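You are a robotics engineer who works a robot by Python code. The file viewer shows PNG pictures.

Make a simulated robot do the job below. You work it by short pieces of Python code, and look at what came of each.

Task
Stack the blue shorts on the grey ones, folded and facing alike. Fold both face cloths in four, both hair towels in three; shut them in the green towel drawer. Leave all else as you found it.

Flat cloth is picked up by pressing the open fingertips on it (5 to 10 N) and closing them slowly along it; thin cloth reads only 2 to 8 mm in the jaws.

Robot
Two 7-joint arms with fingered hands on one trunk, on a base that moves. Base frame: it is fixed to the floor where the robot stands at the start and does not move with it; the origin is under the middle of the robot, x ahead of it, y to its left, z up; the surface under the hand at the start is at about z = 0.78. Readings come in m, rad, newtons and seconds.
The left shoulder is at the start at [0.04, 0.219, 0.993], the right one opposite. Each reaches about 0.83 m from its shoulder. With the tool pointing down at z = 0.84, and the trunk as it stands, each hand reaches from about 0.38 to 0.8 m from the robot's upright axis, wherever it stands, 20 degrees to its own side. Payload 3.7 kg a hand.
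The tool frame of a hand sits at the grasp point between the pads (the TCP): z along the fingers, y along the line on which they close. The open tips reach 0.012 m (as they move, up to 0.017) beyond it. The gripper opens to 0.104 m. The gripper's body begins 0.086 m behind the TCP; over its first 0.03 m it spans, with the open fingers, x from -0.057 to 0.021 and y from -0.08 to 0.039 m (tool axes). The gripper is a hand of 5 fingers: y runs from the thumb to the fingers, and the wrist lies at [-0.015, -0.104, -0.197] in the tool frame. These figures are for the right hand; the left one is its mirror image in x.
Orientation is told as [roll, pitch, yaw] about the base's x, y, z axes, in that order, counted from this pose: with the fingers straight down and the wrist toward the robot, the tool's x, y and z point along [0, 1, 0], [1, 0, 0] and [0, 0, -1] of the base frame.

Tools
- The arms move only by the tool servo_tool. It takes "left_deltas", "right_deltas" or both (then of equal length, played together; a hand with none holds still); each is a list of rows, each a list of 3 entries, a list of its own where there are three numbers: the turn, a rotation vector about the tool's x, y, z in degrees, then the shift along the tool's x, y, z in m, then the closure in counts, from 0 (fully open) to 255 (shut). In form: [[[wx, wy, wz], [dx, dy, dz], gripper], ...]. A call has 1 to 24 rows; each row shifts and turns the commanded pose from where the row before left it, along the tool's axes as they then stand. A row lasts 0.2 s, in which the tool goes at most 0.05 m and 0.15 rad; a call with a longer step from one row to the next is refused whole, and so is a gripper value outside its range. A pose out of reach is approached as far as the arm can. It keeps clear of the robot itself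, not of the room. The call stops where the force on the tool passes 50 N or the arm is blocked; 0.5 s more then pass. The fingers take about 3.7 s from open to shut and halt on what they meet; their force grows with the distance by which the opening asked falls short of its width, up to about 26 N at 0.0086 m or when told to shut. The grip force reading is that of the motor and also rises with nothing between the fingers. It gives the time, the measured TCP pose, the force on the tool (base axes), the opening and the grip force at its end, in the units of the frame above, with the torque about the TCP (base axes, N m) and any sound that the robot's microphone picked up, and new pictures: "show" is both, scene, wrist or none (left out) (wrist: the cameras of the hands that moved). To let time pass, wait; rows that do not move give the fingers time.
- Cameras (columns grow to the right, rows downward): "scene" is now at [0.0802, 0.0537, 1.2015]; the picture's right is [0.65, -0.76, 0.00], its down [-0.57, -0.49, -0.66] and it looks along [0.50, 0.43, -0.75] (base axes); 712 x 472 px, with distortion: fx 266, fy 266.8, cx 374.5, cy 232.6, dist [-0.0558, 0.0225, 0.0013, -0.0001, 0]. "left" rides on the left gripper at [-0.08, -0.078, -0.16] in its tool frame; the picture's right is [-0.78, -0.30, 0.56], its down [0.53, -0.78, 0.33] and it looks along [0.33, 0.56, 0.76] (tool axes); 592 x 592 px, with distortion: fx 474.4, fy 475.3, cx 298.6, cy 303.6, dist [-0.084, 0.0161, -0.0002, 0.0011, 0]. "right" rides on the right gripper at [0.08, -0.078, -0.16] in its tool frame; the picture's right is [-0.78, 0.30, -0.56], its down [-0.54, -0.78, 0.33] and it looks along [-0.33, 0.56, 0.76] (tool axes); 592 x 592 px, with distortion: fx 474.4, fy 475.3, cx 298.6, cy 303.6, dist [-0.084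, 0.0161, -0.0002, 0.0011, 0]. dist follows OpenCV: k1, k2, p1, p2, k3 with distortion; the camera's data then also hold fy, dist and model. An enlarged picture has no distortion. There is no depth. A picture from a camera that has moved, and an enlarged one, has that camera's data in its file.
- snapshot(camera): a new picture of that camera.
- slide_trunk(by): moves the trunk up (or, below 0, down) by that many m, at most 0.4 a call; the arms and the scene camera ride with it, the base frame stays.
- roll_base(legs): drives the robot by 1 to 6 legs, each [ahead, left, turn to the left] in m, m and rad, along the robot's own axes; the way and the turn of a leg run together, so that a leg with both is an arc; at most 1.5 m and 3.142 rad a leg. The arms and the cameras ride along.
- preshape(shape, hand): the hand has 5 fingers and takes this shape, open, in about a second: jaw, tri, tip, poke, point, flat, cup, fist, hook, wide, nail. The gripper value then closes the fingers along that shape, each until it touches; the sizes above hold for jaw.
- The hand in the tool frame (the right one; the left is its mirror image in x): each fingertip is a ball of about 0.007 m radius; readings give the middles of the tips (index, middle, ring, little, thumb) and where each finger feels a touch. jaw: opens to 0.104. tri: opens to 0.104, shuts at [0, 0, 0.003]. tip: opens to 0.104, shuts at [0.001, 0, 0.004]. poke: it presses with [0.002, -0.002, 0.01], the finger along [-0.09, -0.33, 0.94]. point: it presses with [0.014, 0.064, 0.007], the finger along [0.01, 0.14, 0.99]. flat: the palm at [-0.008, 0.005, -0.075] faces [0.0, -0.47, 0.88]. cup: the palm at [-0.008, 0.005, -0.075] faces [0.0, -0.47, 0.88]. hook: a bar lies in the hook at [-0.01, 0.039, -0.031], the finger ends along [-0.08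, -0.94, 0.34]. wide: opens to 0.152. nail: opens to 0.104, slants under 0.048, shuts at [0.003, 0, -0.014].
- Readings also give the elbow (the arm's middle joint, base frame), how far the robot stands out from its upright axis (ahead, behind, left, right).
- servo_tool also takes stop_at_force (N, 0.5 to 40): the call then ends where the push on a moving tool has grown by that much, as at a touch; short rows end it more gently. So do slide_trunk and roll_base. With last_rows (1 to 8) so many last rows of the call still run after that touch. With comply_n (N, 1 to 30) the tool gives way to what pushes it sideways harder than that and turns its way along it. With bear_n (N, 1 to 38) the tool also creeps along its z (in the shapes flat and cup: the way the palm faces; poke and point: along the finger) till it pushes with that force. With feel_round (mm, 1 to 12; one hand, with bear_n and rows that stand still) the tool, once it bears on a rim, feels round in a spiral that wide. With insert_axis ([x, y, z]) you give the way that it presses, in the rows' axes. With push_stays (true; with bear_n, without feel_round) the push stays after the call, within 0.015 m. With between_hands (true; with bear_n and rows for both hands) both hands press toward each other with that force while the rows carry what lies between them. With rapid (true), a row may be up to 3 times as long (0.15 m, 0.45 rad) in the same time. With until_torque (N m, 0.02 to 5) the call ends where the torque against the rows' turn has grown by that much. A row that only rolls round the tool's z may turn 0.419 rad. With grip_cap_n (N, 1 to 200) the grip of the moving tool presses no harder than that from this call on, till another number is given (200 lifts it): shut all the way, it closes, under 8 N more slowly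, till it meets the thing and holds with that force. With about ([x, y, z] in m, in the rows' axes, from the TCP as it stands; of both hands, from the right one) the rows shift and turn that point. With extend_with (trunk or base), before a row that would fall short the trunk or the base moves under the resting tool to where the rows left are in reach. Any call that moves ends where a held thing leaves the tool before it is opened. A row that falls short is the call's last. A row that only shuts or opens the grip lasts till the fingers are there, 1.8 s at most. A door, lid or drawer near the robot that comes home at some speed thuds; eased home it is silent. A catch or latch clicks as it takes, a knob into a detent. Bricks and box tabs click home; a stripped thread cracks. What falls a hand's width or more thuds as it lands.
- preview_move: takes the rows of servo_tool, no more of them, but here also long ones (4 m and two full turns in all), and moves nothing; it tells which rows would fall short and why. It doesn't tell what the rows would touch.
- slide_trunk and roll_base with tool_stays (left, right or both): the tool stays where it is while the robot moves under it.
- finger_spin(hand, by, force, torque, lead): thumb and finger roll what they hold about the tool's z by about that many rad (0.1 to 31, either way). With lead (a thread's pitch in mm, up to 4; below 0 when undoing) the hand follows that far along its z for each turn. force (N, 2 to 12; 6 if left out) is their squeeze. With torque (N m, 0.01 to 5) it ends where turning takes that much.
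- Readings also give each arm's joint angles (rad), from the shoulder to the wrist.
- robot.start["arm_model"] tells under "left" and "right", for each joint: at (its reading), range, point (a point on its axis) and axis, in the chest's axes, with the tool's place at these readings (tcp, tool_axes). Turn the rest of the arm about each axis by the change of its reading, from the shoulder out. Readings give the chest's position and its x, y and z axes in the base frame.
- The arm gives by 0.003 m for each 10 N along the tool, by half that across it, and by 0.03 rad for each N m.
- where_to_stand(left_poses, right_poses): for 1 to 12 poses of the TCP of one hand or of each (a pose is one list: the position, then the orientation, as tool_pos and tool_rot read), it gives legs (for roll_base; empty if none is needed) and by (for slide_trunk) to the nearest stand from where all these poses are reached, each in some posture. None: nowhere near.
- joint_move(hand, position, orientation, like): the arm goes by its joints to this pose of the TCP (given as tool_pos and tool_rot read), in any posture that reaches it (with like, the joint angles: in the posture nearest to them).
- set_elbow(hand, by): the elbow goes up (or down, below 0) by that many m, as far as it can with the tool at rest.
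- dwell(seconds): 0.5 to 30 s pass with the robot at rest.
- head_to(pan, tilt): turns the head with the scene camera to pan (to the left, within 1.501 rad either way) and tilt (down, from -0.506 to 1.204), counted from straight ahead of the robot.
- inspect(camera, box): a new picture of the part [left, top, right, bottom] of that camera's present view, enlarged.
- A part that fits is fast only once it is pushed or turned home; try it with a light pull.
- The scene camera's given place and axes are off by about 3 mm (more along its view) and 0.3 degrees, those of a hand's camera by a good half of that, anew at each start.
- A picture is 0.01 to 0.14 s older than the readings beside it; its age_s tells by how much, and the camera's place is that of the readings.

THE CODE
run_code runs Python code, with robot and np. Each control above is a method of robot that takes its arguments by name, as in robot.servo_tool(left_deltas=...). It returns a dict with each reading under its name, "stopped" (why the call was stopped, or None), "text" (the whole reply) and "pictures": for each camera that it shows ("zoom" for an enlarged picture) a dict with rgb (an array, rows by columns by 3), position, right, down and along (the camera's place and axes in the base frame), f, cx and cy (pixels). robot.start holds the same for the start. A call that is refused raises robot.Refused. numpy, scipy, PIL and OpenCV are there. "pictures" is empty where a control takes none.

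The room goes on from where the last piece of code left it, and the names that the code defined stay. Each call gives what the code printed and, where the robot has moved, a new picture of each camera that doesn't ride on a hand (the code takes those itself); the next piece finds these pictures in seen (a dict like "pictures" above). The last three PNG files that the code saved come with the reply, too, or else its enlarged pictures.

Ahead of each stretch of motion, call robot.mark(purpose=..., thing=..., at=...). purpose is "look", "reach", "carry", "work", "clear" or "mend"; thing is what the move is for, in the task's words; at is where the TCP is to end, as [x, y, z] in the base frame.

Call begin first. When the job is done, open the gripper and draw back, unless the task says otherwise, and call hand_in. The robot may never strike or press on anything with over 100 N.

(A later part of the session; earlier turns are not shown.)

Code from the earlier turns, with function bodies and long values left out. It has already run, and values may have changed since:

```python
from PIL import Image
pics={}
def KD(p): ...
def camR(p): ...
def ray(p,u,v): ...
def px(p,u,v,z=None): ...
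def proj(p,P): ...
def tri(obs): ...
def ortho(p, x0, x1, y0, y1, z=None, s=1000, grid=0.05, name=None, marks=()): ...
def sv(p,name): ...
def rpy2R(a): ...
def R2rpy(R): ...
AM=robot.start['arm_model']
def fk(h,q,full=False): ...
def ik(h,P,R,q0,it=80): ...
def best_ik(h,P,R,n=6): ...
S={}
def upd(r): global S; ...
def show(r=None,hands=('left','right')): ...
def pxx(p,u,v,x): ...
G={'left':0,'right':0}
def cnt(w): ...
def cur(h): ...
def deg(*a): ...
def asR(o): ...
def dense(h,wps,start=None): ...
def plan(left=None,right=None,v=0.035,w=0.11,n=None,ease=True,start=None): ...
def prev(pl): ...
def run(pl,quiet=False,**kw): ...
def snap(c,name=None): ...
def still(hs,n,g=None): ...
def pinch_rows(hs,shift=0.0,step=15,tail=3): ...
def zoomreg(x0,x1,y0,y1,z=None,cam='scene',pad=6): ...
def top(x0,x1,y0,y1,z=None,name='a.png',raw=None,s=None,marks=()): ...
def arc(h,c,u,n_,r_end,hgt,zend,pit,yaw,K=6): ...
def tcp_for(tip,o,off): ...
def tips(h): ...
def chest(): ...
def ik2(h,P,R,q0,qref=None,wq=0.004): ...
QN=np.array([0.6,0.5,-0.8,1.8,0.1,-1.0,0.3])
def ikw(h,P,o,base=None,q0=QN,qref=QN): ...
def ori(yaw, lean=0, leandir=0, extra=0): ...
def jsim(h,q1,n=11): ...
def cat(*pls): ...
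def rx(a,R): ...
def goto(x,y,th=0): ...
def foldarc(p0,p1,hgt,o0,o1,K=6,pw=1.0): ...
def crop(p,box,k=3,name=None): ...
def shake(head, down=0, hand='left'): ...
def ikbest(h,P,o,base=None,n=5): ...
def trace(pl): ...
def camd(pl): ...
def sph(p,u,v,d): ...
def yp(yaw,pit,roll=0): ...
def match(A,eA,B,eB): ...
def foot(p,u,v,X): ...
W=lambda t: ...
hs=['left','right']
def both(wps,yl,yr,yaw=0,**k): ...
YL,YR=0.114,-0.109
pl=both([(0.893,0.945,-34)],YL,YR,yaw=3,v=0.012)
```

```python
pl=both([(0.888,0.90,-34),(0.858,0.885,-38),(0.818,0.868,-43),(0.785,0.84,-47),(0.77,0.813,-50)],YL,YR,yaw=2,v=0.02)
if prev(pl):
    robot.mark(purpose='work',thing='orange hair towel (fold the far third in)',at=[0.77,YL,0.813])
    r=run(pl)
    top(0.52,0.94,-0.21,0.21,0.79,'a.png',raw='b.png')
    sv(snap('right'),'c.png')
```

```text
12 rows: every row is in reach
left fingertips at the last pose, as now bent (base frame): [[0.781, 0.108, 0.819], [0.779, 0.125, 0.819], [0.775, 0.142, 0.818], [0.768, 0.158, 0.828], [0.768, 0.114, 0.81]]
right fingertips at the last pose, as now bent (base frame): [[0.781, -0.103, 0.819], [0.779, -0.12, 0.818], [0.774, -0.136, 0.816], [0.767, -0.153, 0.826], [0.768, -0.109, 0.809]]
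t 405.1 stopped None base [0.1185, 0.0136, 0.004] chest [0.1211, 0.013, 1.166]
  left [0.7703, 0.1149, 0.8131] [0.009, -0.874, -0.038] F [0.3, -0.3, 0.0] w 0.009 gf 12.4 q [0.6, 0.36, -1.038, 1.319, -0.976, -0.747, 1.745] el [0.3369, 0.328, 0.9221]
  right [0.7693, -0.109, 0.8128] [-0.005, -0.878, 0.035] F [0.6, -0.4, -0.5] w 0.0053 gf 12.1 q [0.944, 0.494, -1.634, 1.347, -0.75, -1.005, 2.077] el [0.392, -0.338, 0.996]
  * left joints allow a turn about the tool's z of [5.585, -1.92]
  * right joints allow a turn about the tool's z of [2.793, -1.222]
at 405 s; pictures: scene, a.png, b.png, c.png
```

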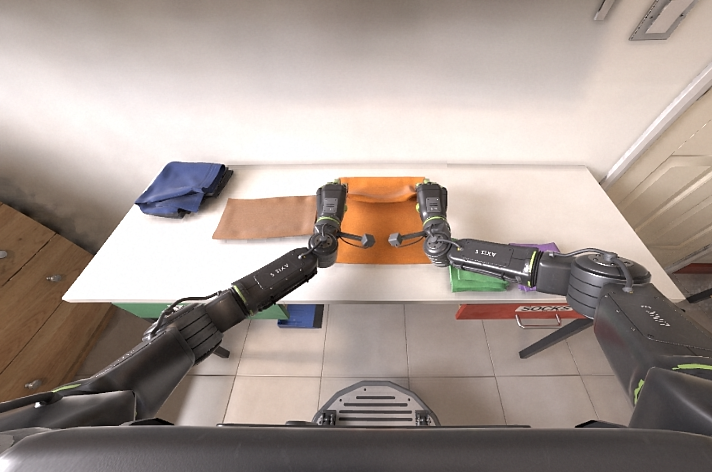

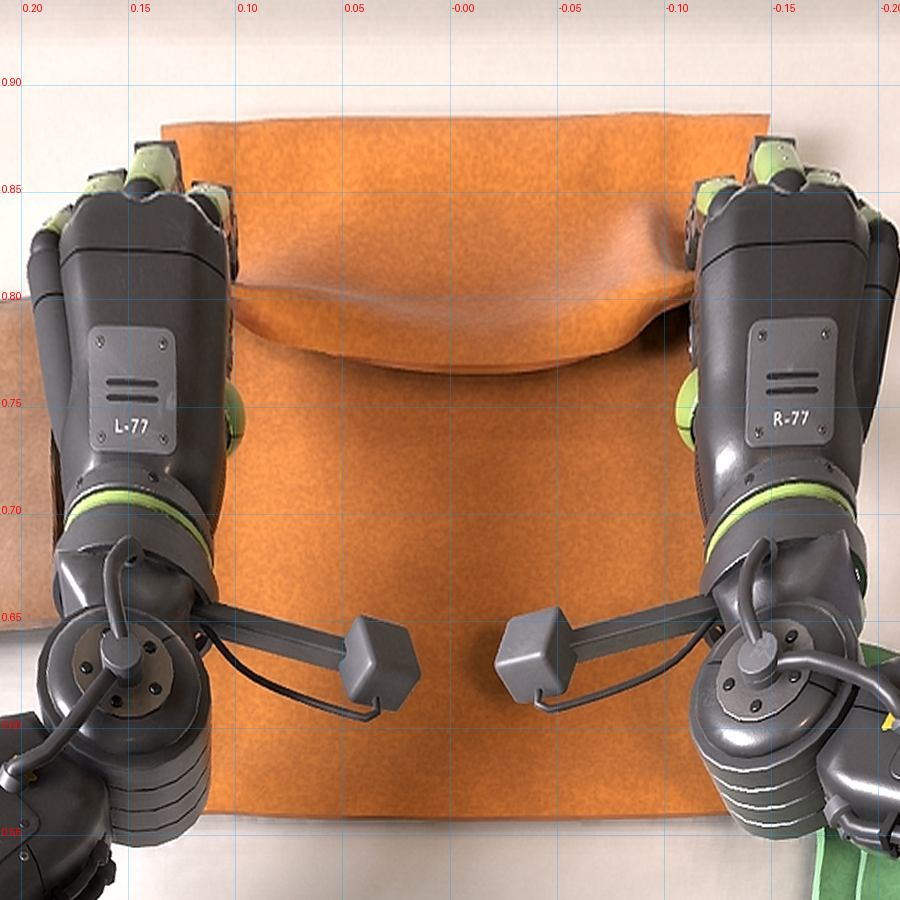

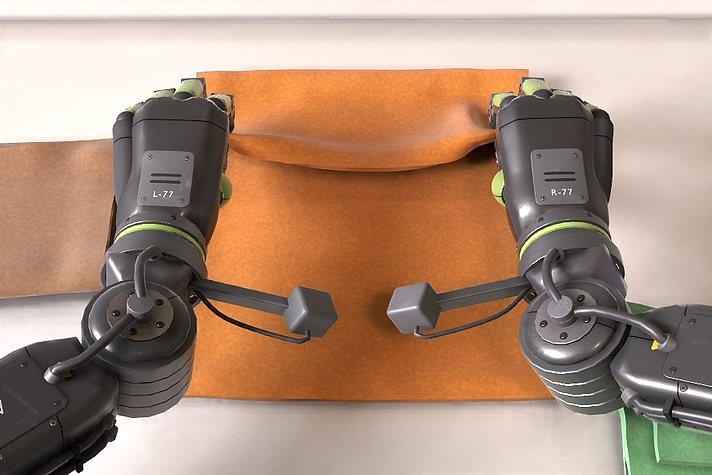

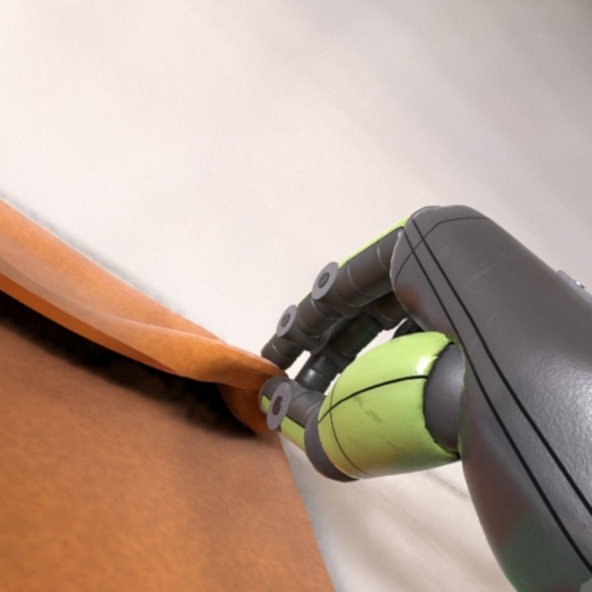

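```python
r=run(both([(0.737,0.812,-50)],YL+0.001,YR-0.001,yaw=2,v=0.014))
top(0.52,0.94,-0.21,0.21,0.79,'a.png')
robot.mark(purpose='clear',thing='orange hair towel',at=[0.70,YL,0.85])
pL,RL=cur('left');pR,RR=cur('right')
r=run(plan(left=[(pL+[-0.004,0,0.016],RL,cnt(0.04))],right=[(pR+[-0.004,0,0.016],RR,cnt(0.04))],n=7,ease=False),quiet=True)
r=run(plan(left=[(pL+[-0.028,0,0.04],RL)],right=[(pR+[-0.028,0,0.04],RR)],v=0.02))
top(0.52,0.94,-0.21,0.21,0.79,'b.png')
Image.fromarray(np.hstack([snap('left')['rgb'],snap('right')['rgb']])).save('c.png')
```

```text
t 406.4 stopped None base [0.1185, 0.0136, 0.004] chest [0.1208, 0.013, 1.1664]
  left [0.7374, 0.1146, 0.8116] [-0.003, -0.873, -0.03] F [0.3, -0.3, 0.0] w 0.009 gf 12.4 q [0.524, 0.407, -1.035, 1.452, -0.974, -0.803, 1.71] el [0.3152, 0.343, 0.914]
  right [0.738, -0.1106, 0.8118] [-0.003, -0.871, 0.039] F [0.6, -0.2, -0.4] w 0.0053 gf 11.8 q [0.92, 0.553, -1.656, 1.478, -0.75, -1.077, 2.047] el [0.3809, -0.355, 0.9962]
  * left joints allow a turn about the tool's z of [5.585, -1.745]
  * right joints allow a turn about the tool's z of [2.793, -5.585]
t 409.3 stopped None base [0.1185, 0.0136, 0.004] chest [0.1206, 0.0132, 1.1665]
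  left [0.7096, 0.1145, 0.8517] [-0.004, -0.874, -0.03] F [0.2, -0.3, 0.0] w 0.0395 gf 0.0 q [0.508, 0.482, -1.033, 1.679, -0.845, -0.902, 1.553] el [0.3069, 0.3649, 0.92]
  right [0.7099, -0.1104, 0.8511] [-0.003, -0.871, 0.039] F [0.4, -0.2, -0.5] w 0.0375 gf 0.2 q [0.932, 0.642, -1.625, 1.705, -0.688, -1.155, 1.916] el [0.372, -0.379, 1.0081]
  * left joints allow a turn about the tool's z of [2.094, -1.571]
  * right joints allow a turn about the tool's z of [2.793, -5.585]
at 409 s; pictures: scene, a.png, b.png, c.png
```

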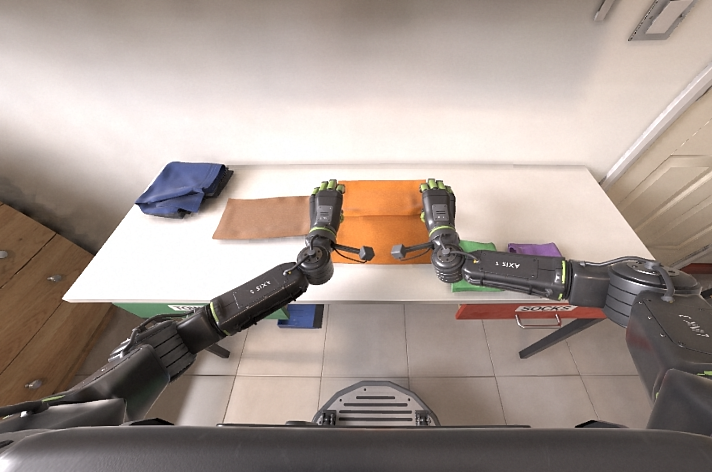

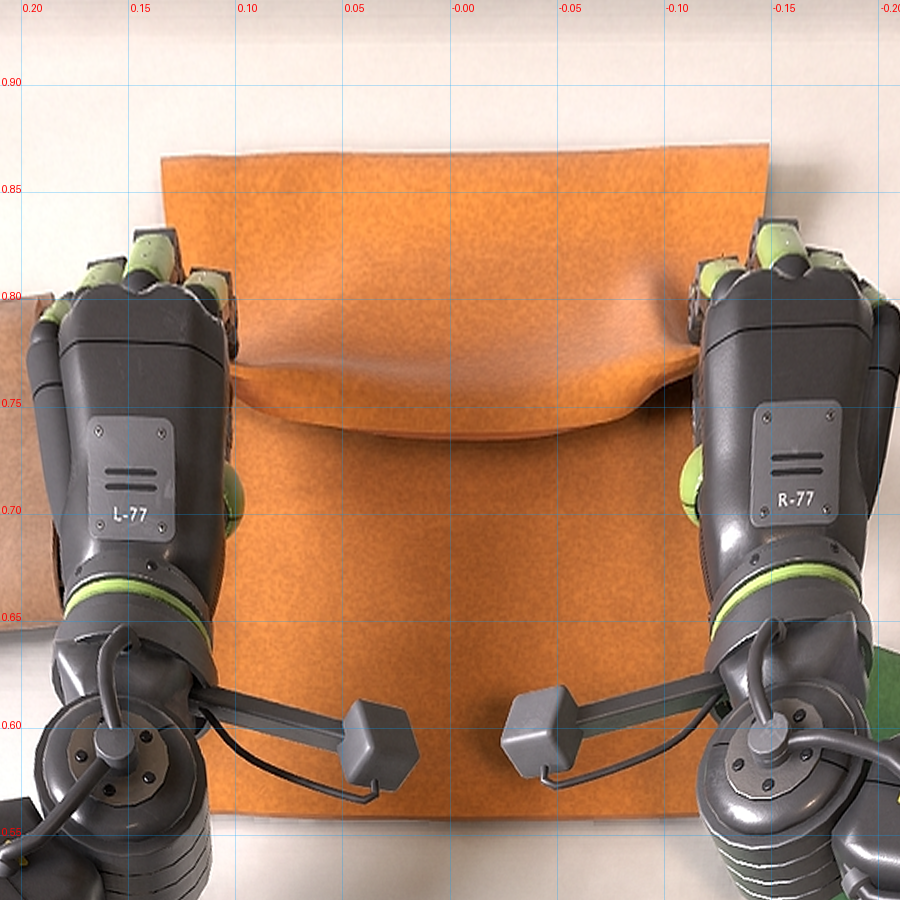

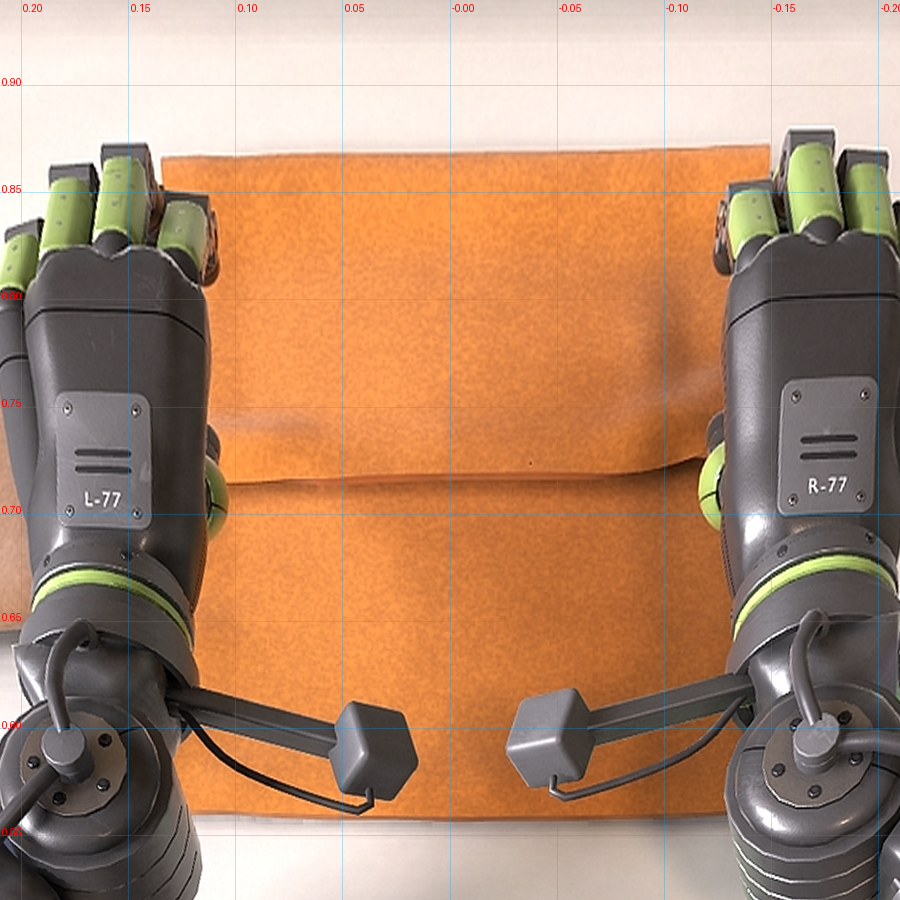

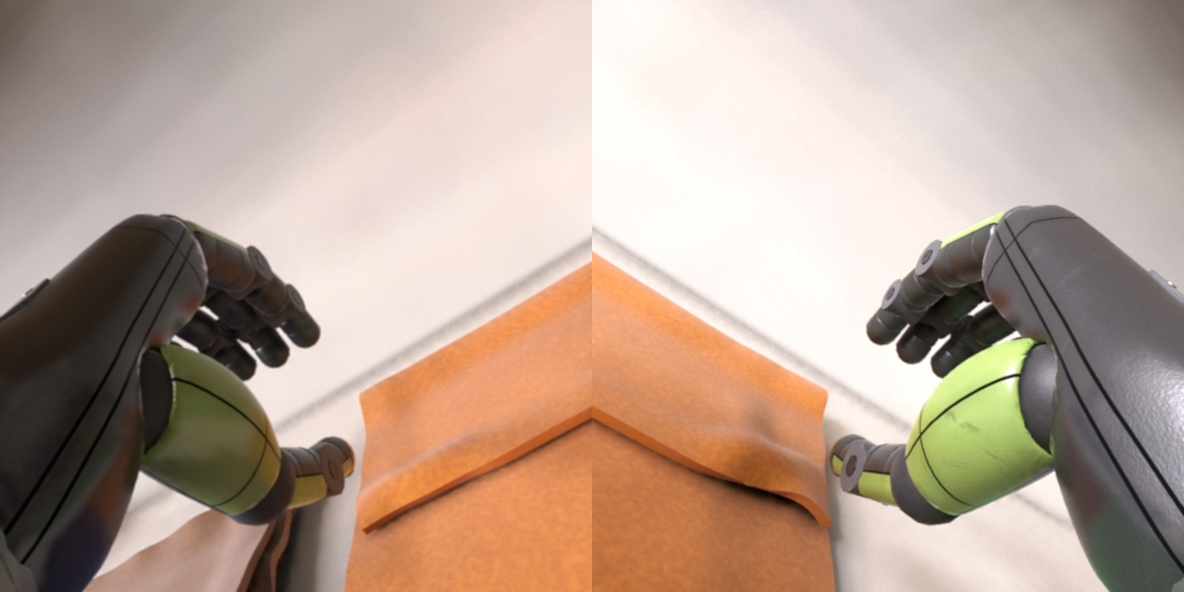

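```python
robot.mark(purpose='reach',thing='orange hair towel (near corners)',at=[0.582,0.114,0.79])
r=goto(0.195,0.012,0.0)
oN=yp(0,-4)
HL=np.array([0.567+0.0155,0.139-0.024,0]);HR=np.array([0.559+0.0155,-0.135+0.024,0])
pl=plan(left=[((0.66,0.116,0.855),yp(0,-24),cnt(0.036)),(HL+[0,0,0.815],oN,cnt(0.036))],right=[((0.655,-0.112,0.855),yp(0,-24),cnt(0.036)),(HR+[0,0,0.815],oN,cnt(0.036))],v=0.03)
print(camd(pl))
if prev(pl):
    r=run(pl)
    for h,nm,(y0,y1) in (('left','a.png',(0.05,0.19)),('right','b.png',(-0.19,-0.05))):
        ortho(snap(h),0.53,0.67,y0,y1,z=0.781,s=4500,grid=0.01,name=nm,marks=tips(h));print(tips(h).round(3))
    top(0.52,0.94,-0.21,0.21,0.785,'c.png')
```

```text
t 411.0 stopped None base [0.1954, 0.0119, -0.005] chest [0.1971, 0.011, 1.1665]
  left [0.7866, 0.1095, 0.852] [-0.003, -0.875, -0.033] F [0.2, -0.2, 0.2] w 0.0395 gf 0.1 q [0.508, 0.482, -1.033, 1.679, -0.845, -0.904, 1.555] el [0.384, 0.362, 0.9201]
  right [0.7854, -0.1151, 0.8515] [-0.002, -0.871, 0.035] F [0.0, -0.5, -0.7] w 0.0375 gf 0.0 q [0.932, 0.642, -1.625, 1.707, -0.688, -1.157, 1.916] el [0.447, -0.3831, 1.008]
[0.077 0.076 0.075 0.074 0.072 0.07  0.068 0.068 0.067 0.067 0.066]
10 rows: every row is in reach
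left fingertips at the last pose, as now bent (base frame): [[0.609, 0.109, 0.812], [0.609, 0.126, 0.812], [0.609, 0.143, 0.816], [0.611, 0.158, 0.828], [0.554, 0.115, 0.809]]
right fingertips at the last pose, as now bent (base frame): [[0.602, -0.105, 0.813], [0.602, -0.122, 0.813], [0.603, -0.138, 0.817], [0.603, -0.153, 0.829], [0.548, -0.111, 0.81]]
t 414.0 stopped None base [0.1953, 0.012, -0.005] chest [0.1958, 0.0109, 1.1667]
  left [0.582, 0.1154, 0.8152] [-0.005, -0.068, -0.002] F [0.2, -0.2, -0.1] w 0.0362 gf 0.0 q [0.417, 0.585, -0.981, 2.262, 0.052, -1.611, 1.093] el [0.3561, 0.3919, 0.922]
  right [0.5754, -0.1113, 0.8144] [0.0, -0.073, 0.002] F [0.6, 0.4, -0.5] w 0.0365 gf 0.1 q [0.939, 0.782, -1.573, 2.299, 0.218, -1.517, 1.559] el [0.427, -0.4172, 1.026]
  * left joints allow a turn about the tool's z of [4.538, -0.873]
  * right joints allow a turn about the tool's z of [1.222, -1.222]
[[0.607 0.11  0.813]
 [0.608 0.126 0.813]
 [0.608 0.143 0.817]
 [0.609 0.158 0.829]
 [0.557 0.115 0.81 ]]
[[ 0.601 -0.105  0.813]
 [ 0.601 -0.123  0.813]
 [ 0.601 -0.138  0.816]
 [ 0.602 -0.153  0.828]
 [ 0.55  -0.112  0.808]]
at 414 s; pictures: scene, a.png, b.png, c.png
```

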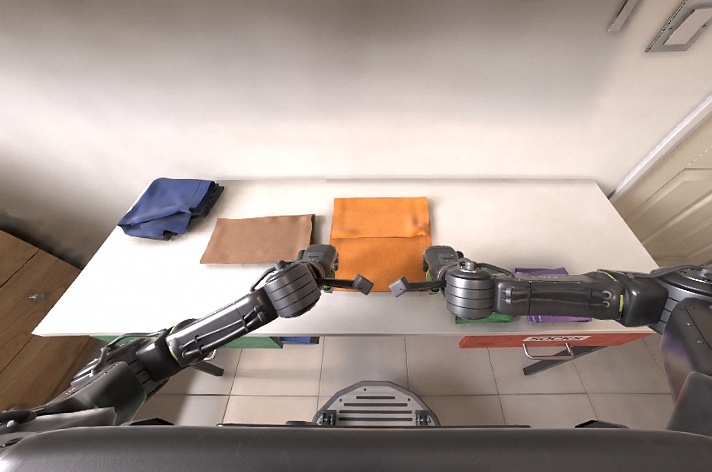

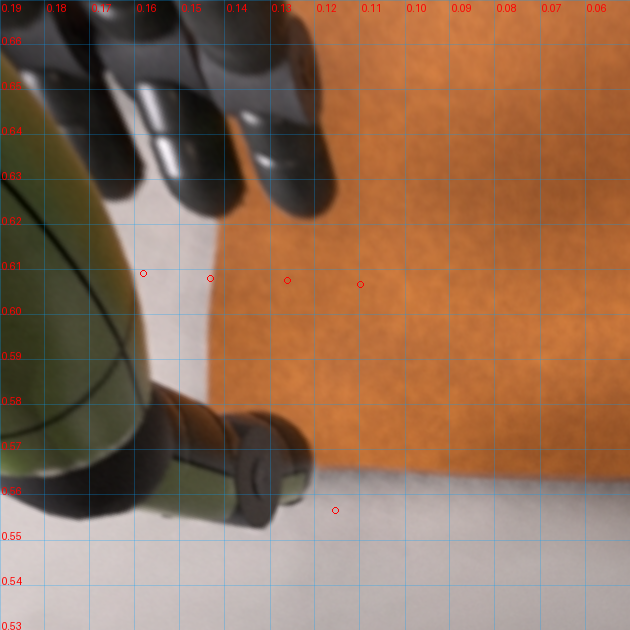

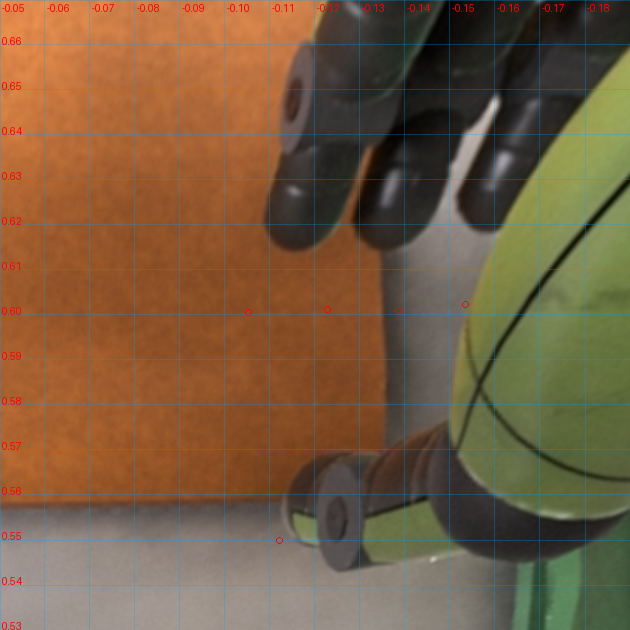

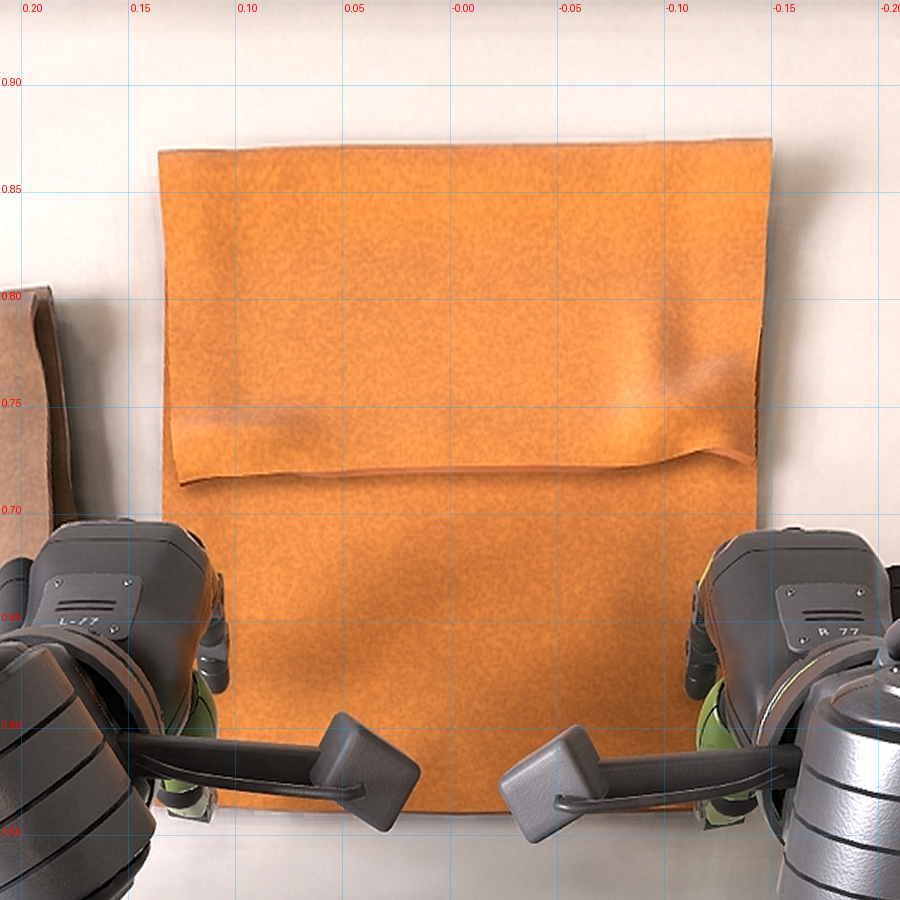

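```python
pL,_=cur('left');pR,_=cur('right')
r=run(plan(left=[((pL[0],pL[1]+0.003,0.796),oN)],right=[((pR[0]-0.001,pR[1],0.796),oN)],n=3),quiet=True)
r=run(cat(still(hs,7),pinch_rows(hs,0.011,step=13)),bear_n=6,grip_cap_n=12)
pL,_=cur('left');pR,_=cur('right')
eL=np.array([0.812,pL[1]-0.006,0.817]);eR=np.array([0.809,pR[1]-0.004,0.817])
pl=plan(left=foldarc(pL,eL,0.095,oN,yp(0,24)),right=foldarc(pR,eR,0.095,oN,yp(0,24)),v=0.024)
print(camd(pl))
if prev(pl):
    robot.mark(purpose='work',thing='orange hair towel (fold the near third over)',at=eL.tolist())
    r=run(pl)
    top(0.58,0.96,-0.21,0.21,0.795,'a.png',raw='b.png')
    Image.fromarray(np.hstack([snap('left')['rgb'],snap('right')['rgb']])).save('c.png')
```

```text
t 418.9 stopped None base [0.1952, 0.012, -0.005] chest [0.1942, 0.0112, 1.1667]
  left [0.5938, 0.1182, 0.7883] [0.003, -0.072, -0.004] F [-0.6, 0.5, 7.2] w 0.0115 gf 11.9 q [0.393, 0.585, -0.99, 2.168, 0.021, -1.51, 1.091] el [0.3501, 0.391, 0.919]
  right [0.5857, -0.1102, 0.7893] [0.003, -0.07, -0.005] F [-0.3, 0.8, 6.4] w 0.012 gf 12.2 q [0.897, 0.764, -1.576, 2.208, 0.18, -1.445, 1.559] el [0.424, -0.413, 1.016]
  * left_mean force [-0.65, 0.49, 7.06]
  * right_mean force [-0.5, 0.36, 6.39]
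  * left joints allow a turn about the tool's z of [4.538, -1.047]
  * right joints allow a turn about the tool's z of [0.698, -1.222]
[0.069 0.069 0.069 0.069 0.069 0.068 0.068 0.068 0.068 0.067 0.067 0.067
 0.067 0.067 0.066 0.066]
15 rows: every row is in reach
left fingertips at the last pose, as now bent (base frame): [[0.821, 0.107, 0.806], [0.821, 0.124, 0.806], [0.819, 0.141, 0.81], [0.826, 0.156, 0.82], [0.806, 0.111, 0.815]]
right fingertips at the last pose, as now bent (base frame): [[0.817, -0.109, 0.806], [0.818, -0.126, 0.806], [0.817, -0.142, 0.81], [0.823, -0.158, 0.82], [0.804, -0.113, 0.815]]
t 422.4 stopped None base [0.1953, 0.0119, -0.005] chest [0.1987, 0.0107, 1.1674]
  left [0.8128, 0.1127, 0.8138] [-0.002, 0.419, 0.002] F [0.0, 0.0, 0.0] w 0.004 gf 12.3 q [1.086, 0.072, -0.763, 0.742, 0.595, -1.435, 0.435] el [0.5218, 0.2391, 1.0329]
  right [0.8089, -0.1144, 0.8128] [0.0, 0.422, 0.004] F [0.4, 0.9, -0.6] w 0.0088 gf 12.2 q [1.236, 0.234, -1.286, 0.805, 1.077, -1.292, 0.559] el [0.5311, -0.2629, 1.0697]
  * left joints allow a turn about the tool's z of [0.698, -0.524]
  * right joints allow a turn about the tool's z of [0.698, -0.698]
at 423 s; pictures: scene, a.png, b.png, c.png
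```

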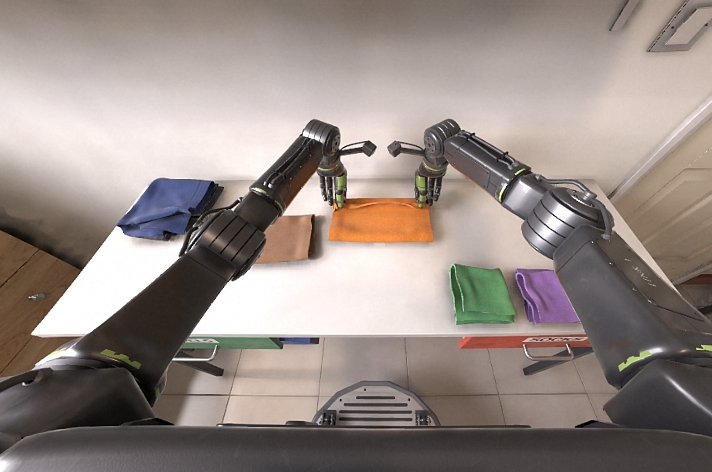

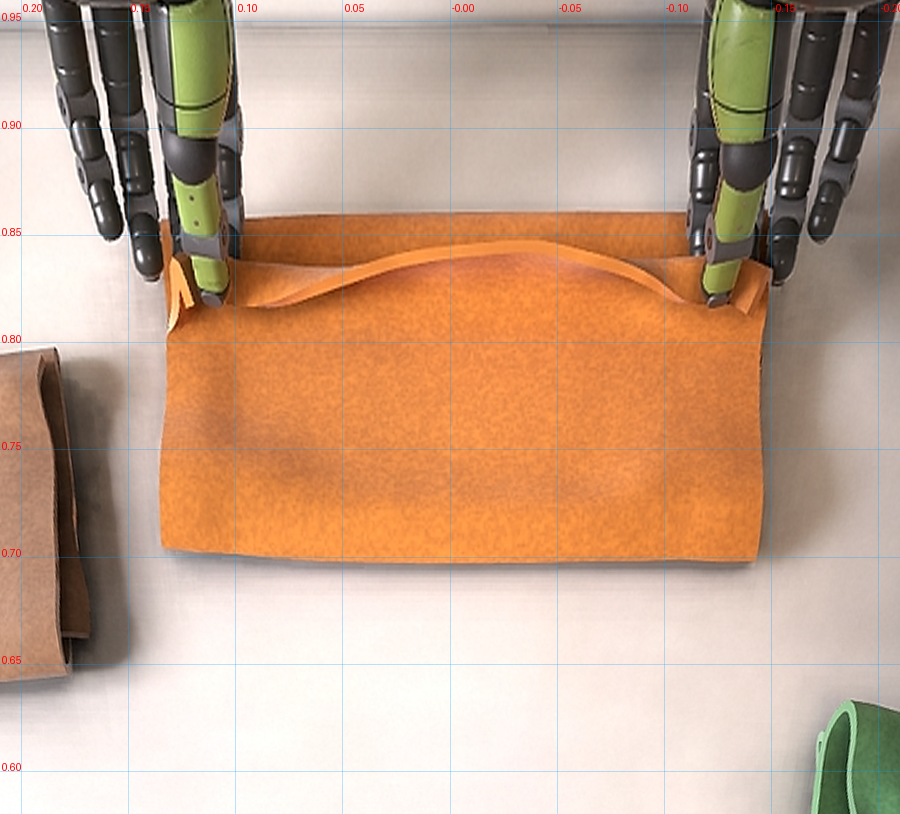

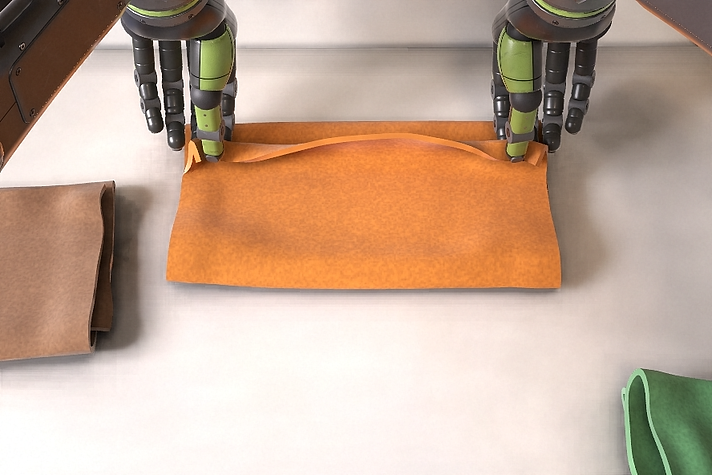

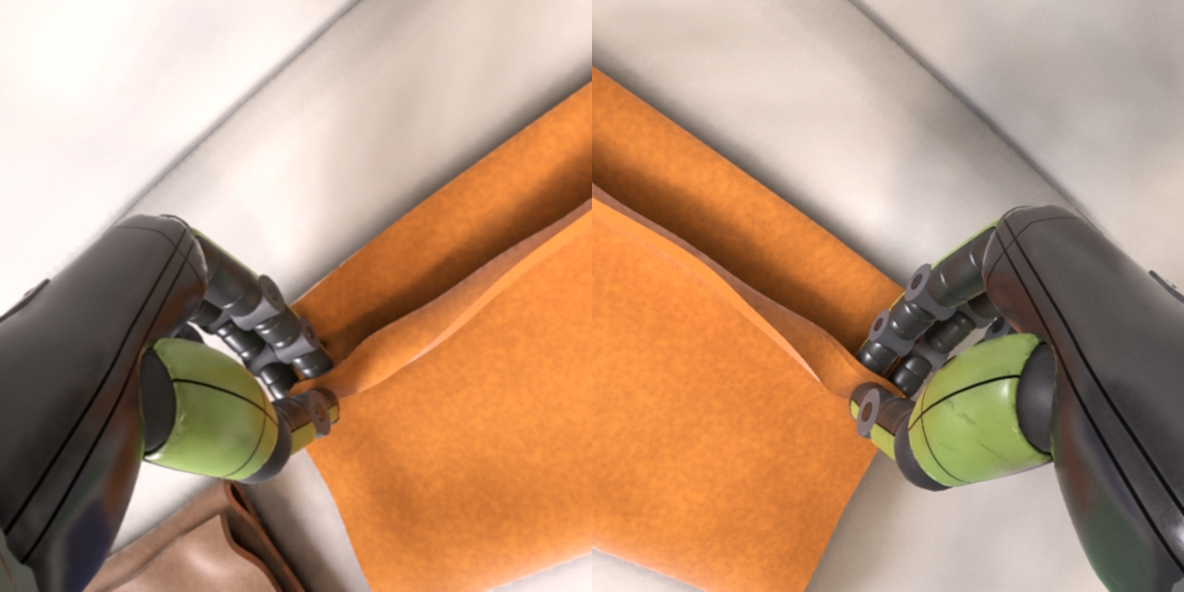

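```python
robot.mark(purpose='clear',thing='orange hair towel',at=[0.83,0.113,0.87])
pL,RL=cur('left');pR,RR=cur('right')
pl=plan(left=[(pL+[0.008,0,0.002],RL,255),(pL+[0.028,0,0.012],yp(0,20),cnt(0.04)),(pL+[0.034,0,0.05],yp(0,10),cnt(0.04))],right=[(pR+[0.008,0,0.003],RR,255),(pR+[0.028,0,0.013],yp(0,20),cnt(0.04)),(pR+[0.034,0,0.05],yp(0,10),cnt(0.04))],v=0.01,w=0.05)
pl1=plan(left=[(pL+[0.008,0,0.002],RL,255)],right=[(pR+[0.008,0,0.003],RR,255)],n=1)
st={'left':(pL+[0.008,0,0.002],RL),'right':(pR+[0.008,0,0.003],RR)}
pl2=plan(left=[(pL+[0.028,0,0.012],yp(0,21),cnt(0.04))],right=[(pR+[0.028,0,0.013],yp(0,21),cnt(0.04))],n=8,ease=False,start=st)
pa=cat(pl1,pl2)
if prev(pa):
    r=run(pa,quiet=True)
    pl3=plan(left=[(pL+[0.034,0,0.05],yp(0,10))],right=[(pR+[0.034,0,0.05],yp(0,10))],v=0.02)
    if prev(pl3): r=run(pl3)
    top(0.58,0.96,-0.21,0.21,0.795,'a.png',raw='b.png')
    Image.fromarray(np.hstack([snap('left')['rgb'],snap('right')['rgb']])).save('c.png')
```

```text
9 rows: every row is in reach
left fingertips at the last pose, as now bent (base frame): [[0.847, 0.107, 0.818], [0.846, 0.124, 0.819], [0.843, 0.141, 0.824], [0.849, 0.155, 0.835], [0.833, 0.111, 0.826]]
right fingertips at the last pose, as now bent (base frame): [[0.846, -0.109, 0.82], [0.846, -0.126, 0.82], [0.843, -0.142, 0.824], [0.849, -0.158, 0.835], [0.831, -0.113, 0.827]]
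4 rows: every row is in reach
left fingertips at the last pose, as now bent (base frame): [[0.873, 0.107, 0.855], [0.873, 0.124, 0.855], [0.873, 0.141, 0.859], [0.878, 0.156, 0.87], [0.819, 0.114, 0.866]]
right fingertips at the last pose, as now bent (base frame): [[0.869, -0.108, 0.854], [0.869, -0.125, 0.854], [0.87, -0.141, 0.858], [0.874, -0.156, 0.869], [0.816, -0.114, 0.865]]
t 427.8 stopped None base [0.1953, 0.0119, -0.005] chest [0.1986, 0.0108, 1.1664]
  left [0.8471, 0.1121, 0.864] [0.0, 0.176, -0.003] F [0.1, -0.2, 0.1] w 0.04 gf 0.0 q [1.084, 0.155, -0.803, 0.979, 0.538, -1.374, 0.538] el [0.52, 0.265, 1.032]
  right [0.8425, -0.1141, 0.8628] [0.0, 0.18, -0.003] F [0.3, 0.4, -0.7] w 0.0375 gf 0.1 q [1.299, 0.339, -1.346, 1.037, 0.974, -1.192, 0.737] el [0.53, -0.295, 1.0892]
  * left joints allow a turn about the tool's z of [0.873, -0.873]
  * right joints allow a turn about the tool's z of [0.873, -0.873]
at 428 s; pictures: scene, a.png, b.png, c.png
```

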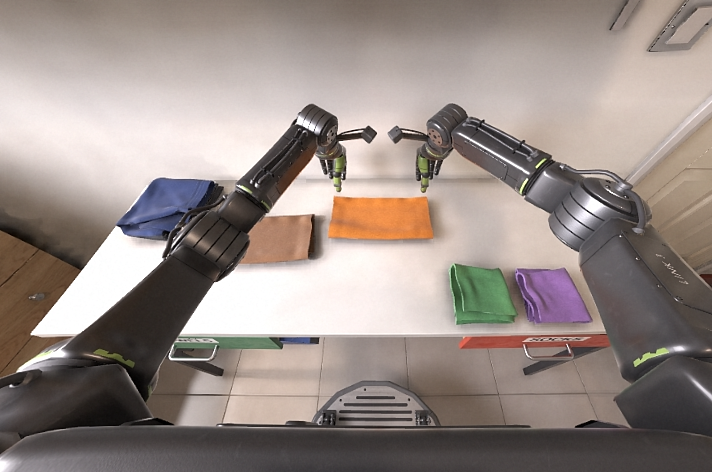

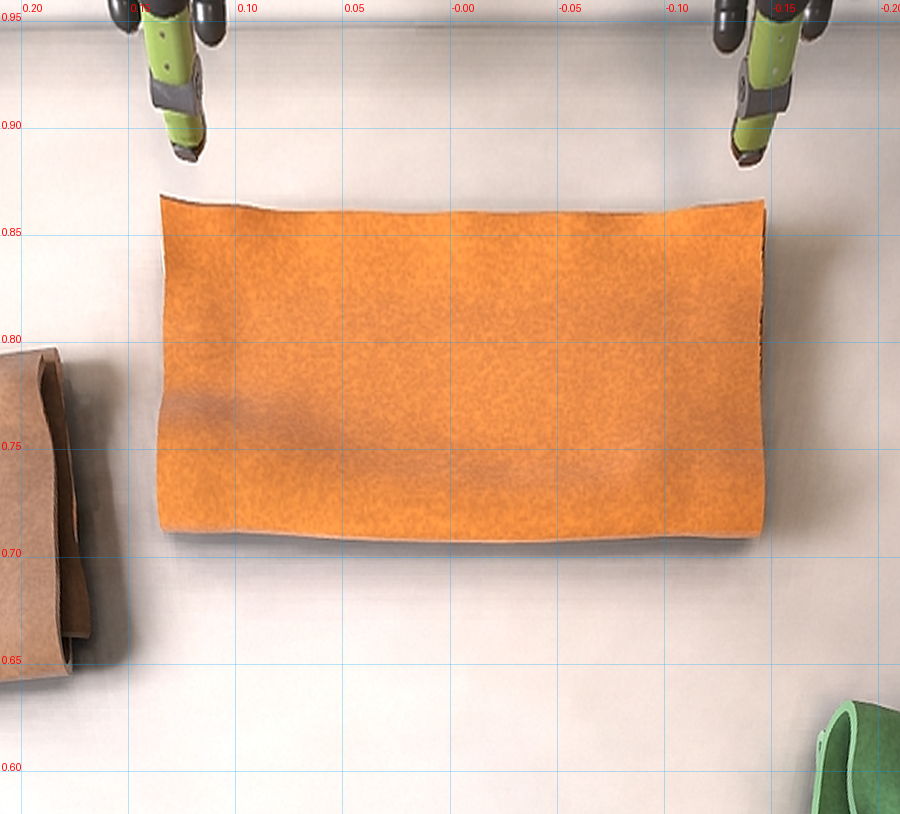

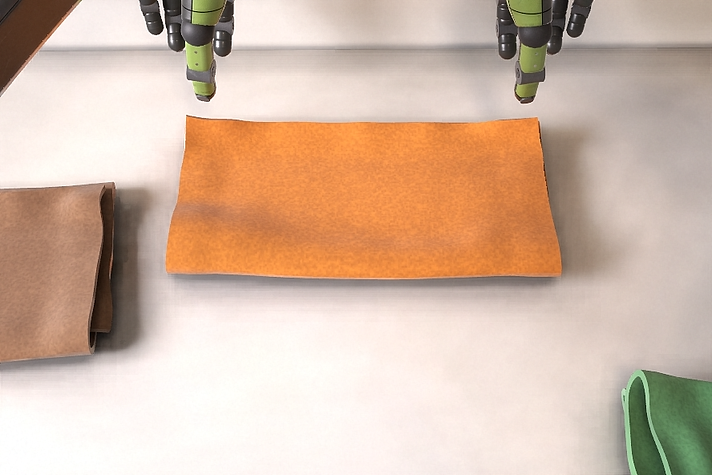

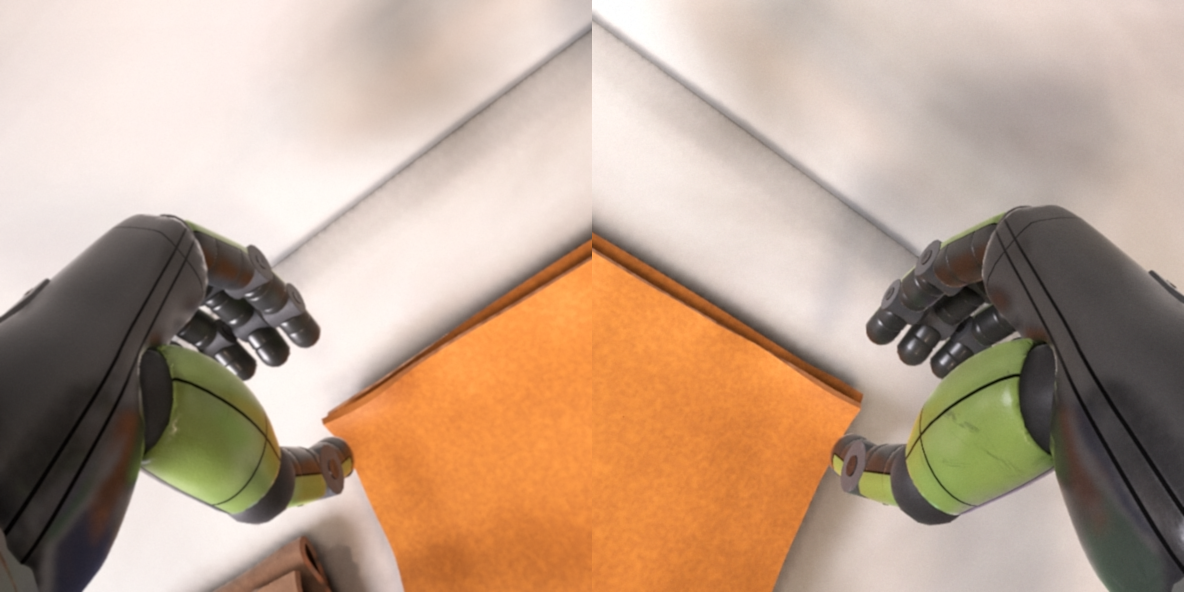

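```python
z=robot.inspect(camera='scene',box=[150,320,260,393])['pictures']['zoom'];sv(z,'a.png');pics['d0']=z
oH=yp(0,-68);hk=np.array([0.01,0.039,-0.031])
print(S['chest position'],AM['left']['point'][0] if 'point' in AM['left'] else AM['left'].keys())
for b in [(0.12,0.0,25),(0.12,0.0,45),(0.12,0.0,65),(0.17,0.0,30),(0.05,0.0,25)]:
  for cz in (1.166,1.06):
    base=(b[0],b[1],np.radians(b[2]),cz);s=''
    q=np.array(QN,float)
    for x in (0.435,0.30,0.18,0.07):
        P=tcp_for([x,0.463,0.677],oH,hk)
        q,e,el=ikw('left',P,oH,base,q0=q,qref=q)
        rg=np.array(AM['left']['range']);m=np.min(np.minimum(q-rg[:,0],rg[:,1]-q))
        s+=' | e%.3f m%.2f el%s'%(e,m,np.round(el,2))
    print(b,cz,s)
```

```text
[0.1986, 0.0108, 1.1664] [0.0392, 0.1486, 0.0009]
(0.12, 0.0, 25) 1.166  | e0.019 m0.12 el[0.14 0.34 0.89] | e0.004 m0.10 el[0.08 0.34 0.88] | e0.009 m0.10 el[0.02 0.34 0.88] | e0.029 m0.05 el[-0.05  0.34  0.9 ]
(0.12, 0.0, 25) 1.06  | e0.000 m0.99 el[0.02 0.38 0.79] | e0.000 m0.82 el[-0.08  0.38  0.83] | e0.000 m0.56 el[-0.13  0.37  0.87] | e0.000 m0.29 el[-0.15  0.36  0.88]
(0.12, 0.0, 45) 1.166  | e0.045 m0.10 el[0.11 0.32 0.9 ] | e0.019 m0.10 el[0.04 0.32 0.89] | e0.014 m0.10 el[-0.02  0.33  0.88] | e0.025 m0.10 el[-0.07  0.32  0.89]
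(0.12, 0.0, 45) 1.06  | e0.001 m0.70 el[0.03 0.35 0.79] | e0.000 m0.94 el[-0.09  0.35  0.8 ] | e0.000 m0.73 el[-0.16  0.34  0.84] | e0.000 m0.47 el[-0.2   0.34  0.86]
(0.12, 0.0, 65) 1.166  | e0.080 m0.10 el[0.08 0.28 0.92] | e0.046 m0.10 el[0.02 0.29 0.9 ] | e0.034 m0.10 el[-0.04  0.29  0.9 ] | e0.037 m0.10 el[-0.1   0.29  0.9 ]
(0.12, 0.0, 65) 1.06  | e0.018 m0.12 el[0.08 0.3  0.83] | e0.000 m0.65 el[-0.06  0.3   0.8 ] | e0.000 m0.74 el[-0.15  0.29  0.81] | e0.000 m0.52 el[-0.2   0.29  0.83]
(0.17, 0.0, 30) 1.166  | e0.015 m0.12 el[0.16 0.34 0.88] | e0.005 m0.10 el[0.09 0.34 0.88] | e0.015 m0.10 el[0.03 0.34 0.88] | e0.040 m0.05 el[-0.03  0.33  0.9 ]
(0.17, 0.0, 30) 1.06  | e0.000 m1.02 el[0.03 0.37 0.8 ] | e0.000 m0.80 el[-0.06  0.37  0.84] | e0.000 m0.51 el[-0.1   0.36  0.87] | e0.000 m0.18 el[-0.12  0.35  0.87]
(0.05, 0.0, 25) 1.166  | e0.035 m0.11 el[0.11 0.34 0.9 ] | e0.009 m0.10 el[0.05 0.34 0.88] | e0.004 m0.10 el[-0.02  0.34  0.88] | e0.015 m0.08 el[-0.07  0.34  0.88]
(0.05, 0.0, 25) 1.06  | e0.000 m0.84 el[0.02 0.37 0.79] | e0.000 m0.97 el[-0.1   0.38  0.81] | e0.000 m0.71 el[-0.17  0.38  0.85] | e0.000 m0.49 el[-0.21  0.37  0.87]
at 428 s; pictures: a.png
```

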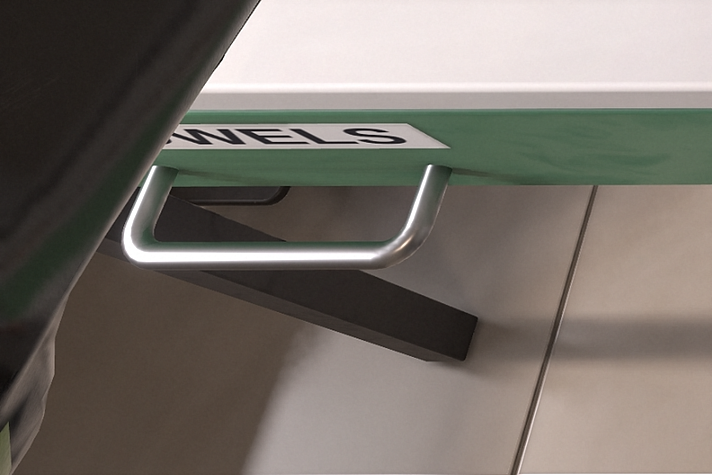

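```python
for x in (0.465,0.475):
    a=pxx(z,163,170,x);b=pxx(z,438,168,x);print(x,a.round(3),b.round(3),'bar',px(z,140,255,b[2]).round(3),px(z,385,255,b[2]).round(3),'bar edges',px(z,270,241,b[2]).round(3),px(z,270,270,b[2]).round(3),'panel top/bottom',pxx(z,600,111,x).round(3),pxx(z,600,184,x).round(3))
h5=pics['h5'];crop(h5,[0,335,120,415],'b.png') if False else None
Image.fromarray(h5['rgb'][335:415,0:120]).resize((840,560),Image.BICUBIC).save('b.png')
print(list(pics.keys()))
print(tri([(z,163,170),(h5,15,380)]),tri([(z,135,252),(h5,12,394)]))
```

```text
0.465 [0.465 0.526 0.664] [0.465 0.412 0.668] bar [0.433 0.517 0.668] [0.433 0.421 0.668] bar edges [0.438 0.468 0.668] [0.427 0.464 0.668] panel top/bottom [0.465 0.313 0.749] [0.465 0.356 0.642]
0.475 [0.475 0.556 0.623] [0.475 0.435 0.627] bar [0.441 0.547 0.627] [0.441 0.445 0.627] bar edges [0.446 0.495 0.627] [0.435 0.49  0.627] panel top/bottom [0.475 0.331 0.712] [0.475 0.377 0.599]
['s0', 'grey0', 's1', 'z1', 'l0', 'r0', 'rz0', 'lz0', 'rz1', 'lz1', 's2', 's3', 'z3', 'zg', 'left1', 'right1', 's4', 's5', 'tan0', 'tanL', 'tanR', 't1', 'o1', 't2', 'o2', 'g0', 'o3', 'rz2', 'rz3', 'rz4', 'rz5', 'rz6', 'rz7', 'rz8', 'rz9', 'h1', 'h1l', 'h1r', 'h2', 'h3', 'h3l', 'h4', 'h4l', 'h4r', 'h5', 'h5l', 'h5r', 'h6', 'h6l', 'h7', 'h7l', 'h8', 'h8l', 'h9', 'h9l', 'h10', 'h10l', 'of1', 'm1', 'm1l', 'm1r', 'm2', 'm2r', 'm2l', 'r1', 'r2', 'of2', 'of3', 'd0']
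(array([0.461, 0.514, 0.681]), [0.00013235673500773293, 0.00013235673500766688]) (array([0.429, 0.504, 0.689]), [0.0007236017134538197, 0.0007236017134538748])
at 428 s; pictures: b.png
```

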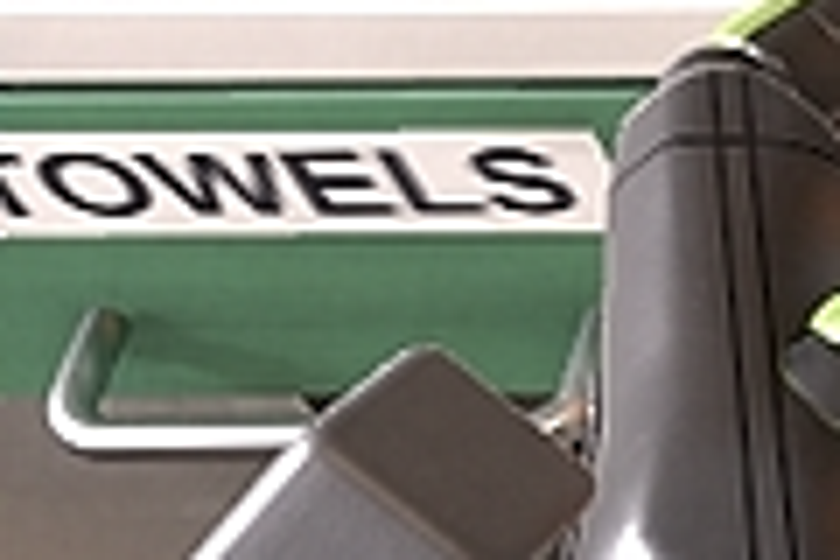

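```python
robot.mark(purpose='reach',thing='green towel drawer handle',at=[0.44,0.453,0.63])
r=goto(0.12,0.0,np.radians(25))
oH=yp(0,-68)
pl=plan(left=[((0.55,0.42,0.90),yp(10,-30),cnt(0.06)),((0.39,0.453,0.835),oH,cnt(0.09))],right=[((0.70,0.11,0.93),yp(12,0)),((0.63,0.06,0.975),yp(5,-6))])
if prev(pl):
    r=run(pl)
    r=upd(robot.preshape(shape='hook',hand='left'));G['left']=0
    r=upd(robot.slide_trunk(by=-0.106));show(r)
    print(S['left_fingertips'],S['left_grip_width'])
    p=snap('left');sv(p,'a.png');pics['d1l']=p
    pics['d1']=robot.head_to(pan=0.55,tilt=1.0)['pictures']['scene'];sv(pics['d1'],'b.png')
```

```text
t 430.1 stopped None base [0.1216, -0.0176, 0.442] chest [0.1292, -0.0154, 1.1664]
  left [0.6709, 0.3547, 0.8633] [0.0, 0.176, 0.44] F [0.1, -0.1, 0.0] w 0.04 gf 0.0 q [1.082, 0.159, -0.803, 0.984, 0.538, -1.375, 0.539] el [0.3101, 0.3529, 1.0309]
  right [0.7643, 0.1477, 0.8626] [0.0, 0.18, 0.438] F [0.5, 1.0, -0.4] w 0.0375 gf 0.0 q [1.3, 0.339, -1.346, 1.035, 0.974, -1.192, 0.737] el [0.5601, -0.1502, 1.0891]
15 rows: every row is in reach
left fingertips at the last pose, as now bent (base frame): [[0.403, 0.447, 0.859], [0.403, 0.464, 0.859], [0.4, 0.481, 0.86], [0.39, 0.496, 0.867], [0.382, 0.454, 0.808]]
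right fingertips at the last pose, as now bent (base frame): [[0.657, 0.069, 0.974], [0.658, 0.052, 0.974], [0.659, 0.036, 0.978], [0.662, 0.021, 0.99], [0.604, 0.058, 0.969]]
t 434.2 stopped None base [0.1215, -0.0177, 0.442] chest [0.1258, -0.0158, 1.1665]
  left [0.3898, 0.4527, 0.8356] [0.003, -1.185, 0.0] F [0.4, -0.2, 0.0] w 0.0887 gf 0.1 q [-0.349, 0.689, -0.038, 1.599, 0.086, 0.721, 0.565] el [-0.0772, 0.352, 0.9298]
  right [0.6301, 0.0602, 0.9757] [0.004, -0.103, 0.093] F [0.3, 0.7, -0.6] w 0.0375 gf 0.0 q [1.353, 0.667, -1.339, 2.091, 0.707, -1.808, 1.585] el [0.564, -0.2521, 1.115]
  * left joints allow a turn about the tool's z of [3.665, -1.396]
  * right joints allow a turn about the tool's z of [1.396, -4.363]
t 437.7 stopped None base [0.1215, -0.0177, 0.442] chest [0.1254, -0.0161, 1.0599]
  left [0.3893, 0.4529, 0.7293] [0.005, -1.185, -0.002] F [0.2, -0.2, 0.2] w 0.04 gf 0.1 q [-0.349, 0.682, -0.03, 1.599, 0.068, 0.721, 0.578] el [-0.077, 0.3499, 0.8222]
  right [0.6298, 0.06, 0.8699] [0.004, -0.105, 0.093] F [0.6, 0.6, -0.6] w 0.0375 gf 0.1 q [1.356, 0.667, -1.34, 2.091, 0.707, -1.806, 1.587] el [0.5639, -0.2522, 1.0091]
[[-0.0077, 0.0332, -0.0168], [0.0104, 0.0371, -0.0105], [0.0286, 0.0312, -0.0154], [0.0465, 0.0214, -0.0306], [-0.0491, 0.0475, -0.0422]] 0.04
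at 439 s; pictures: scene, a.png, b.png
```

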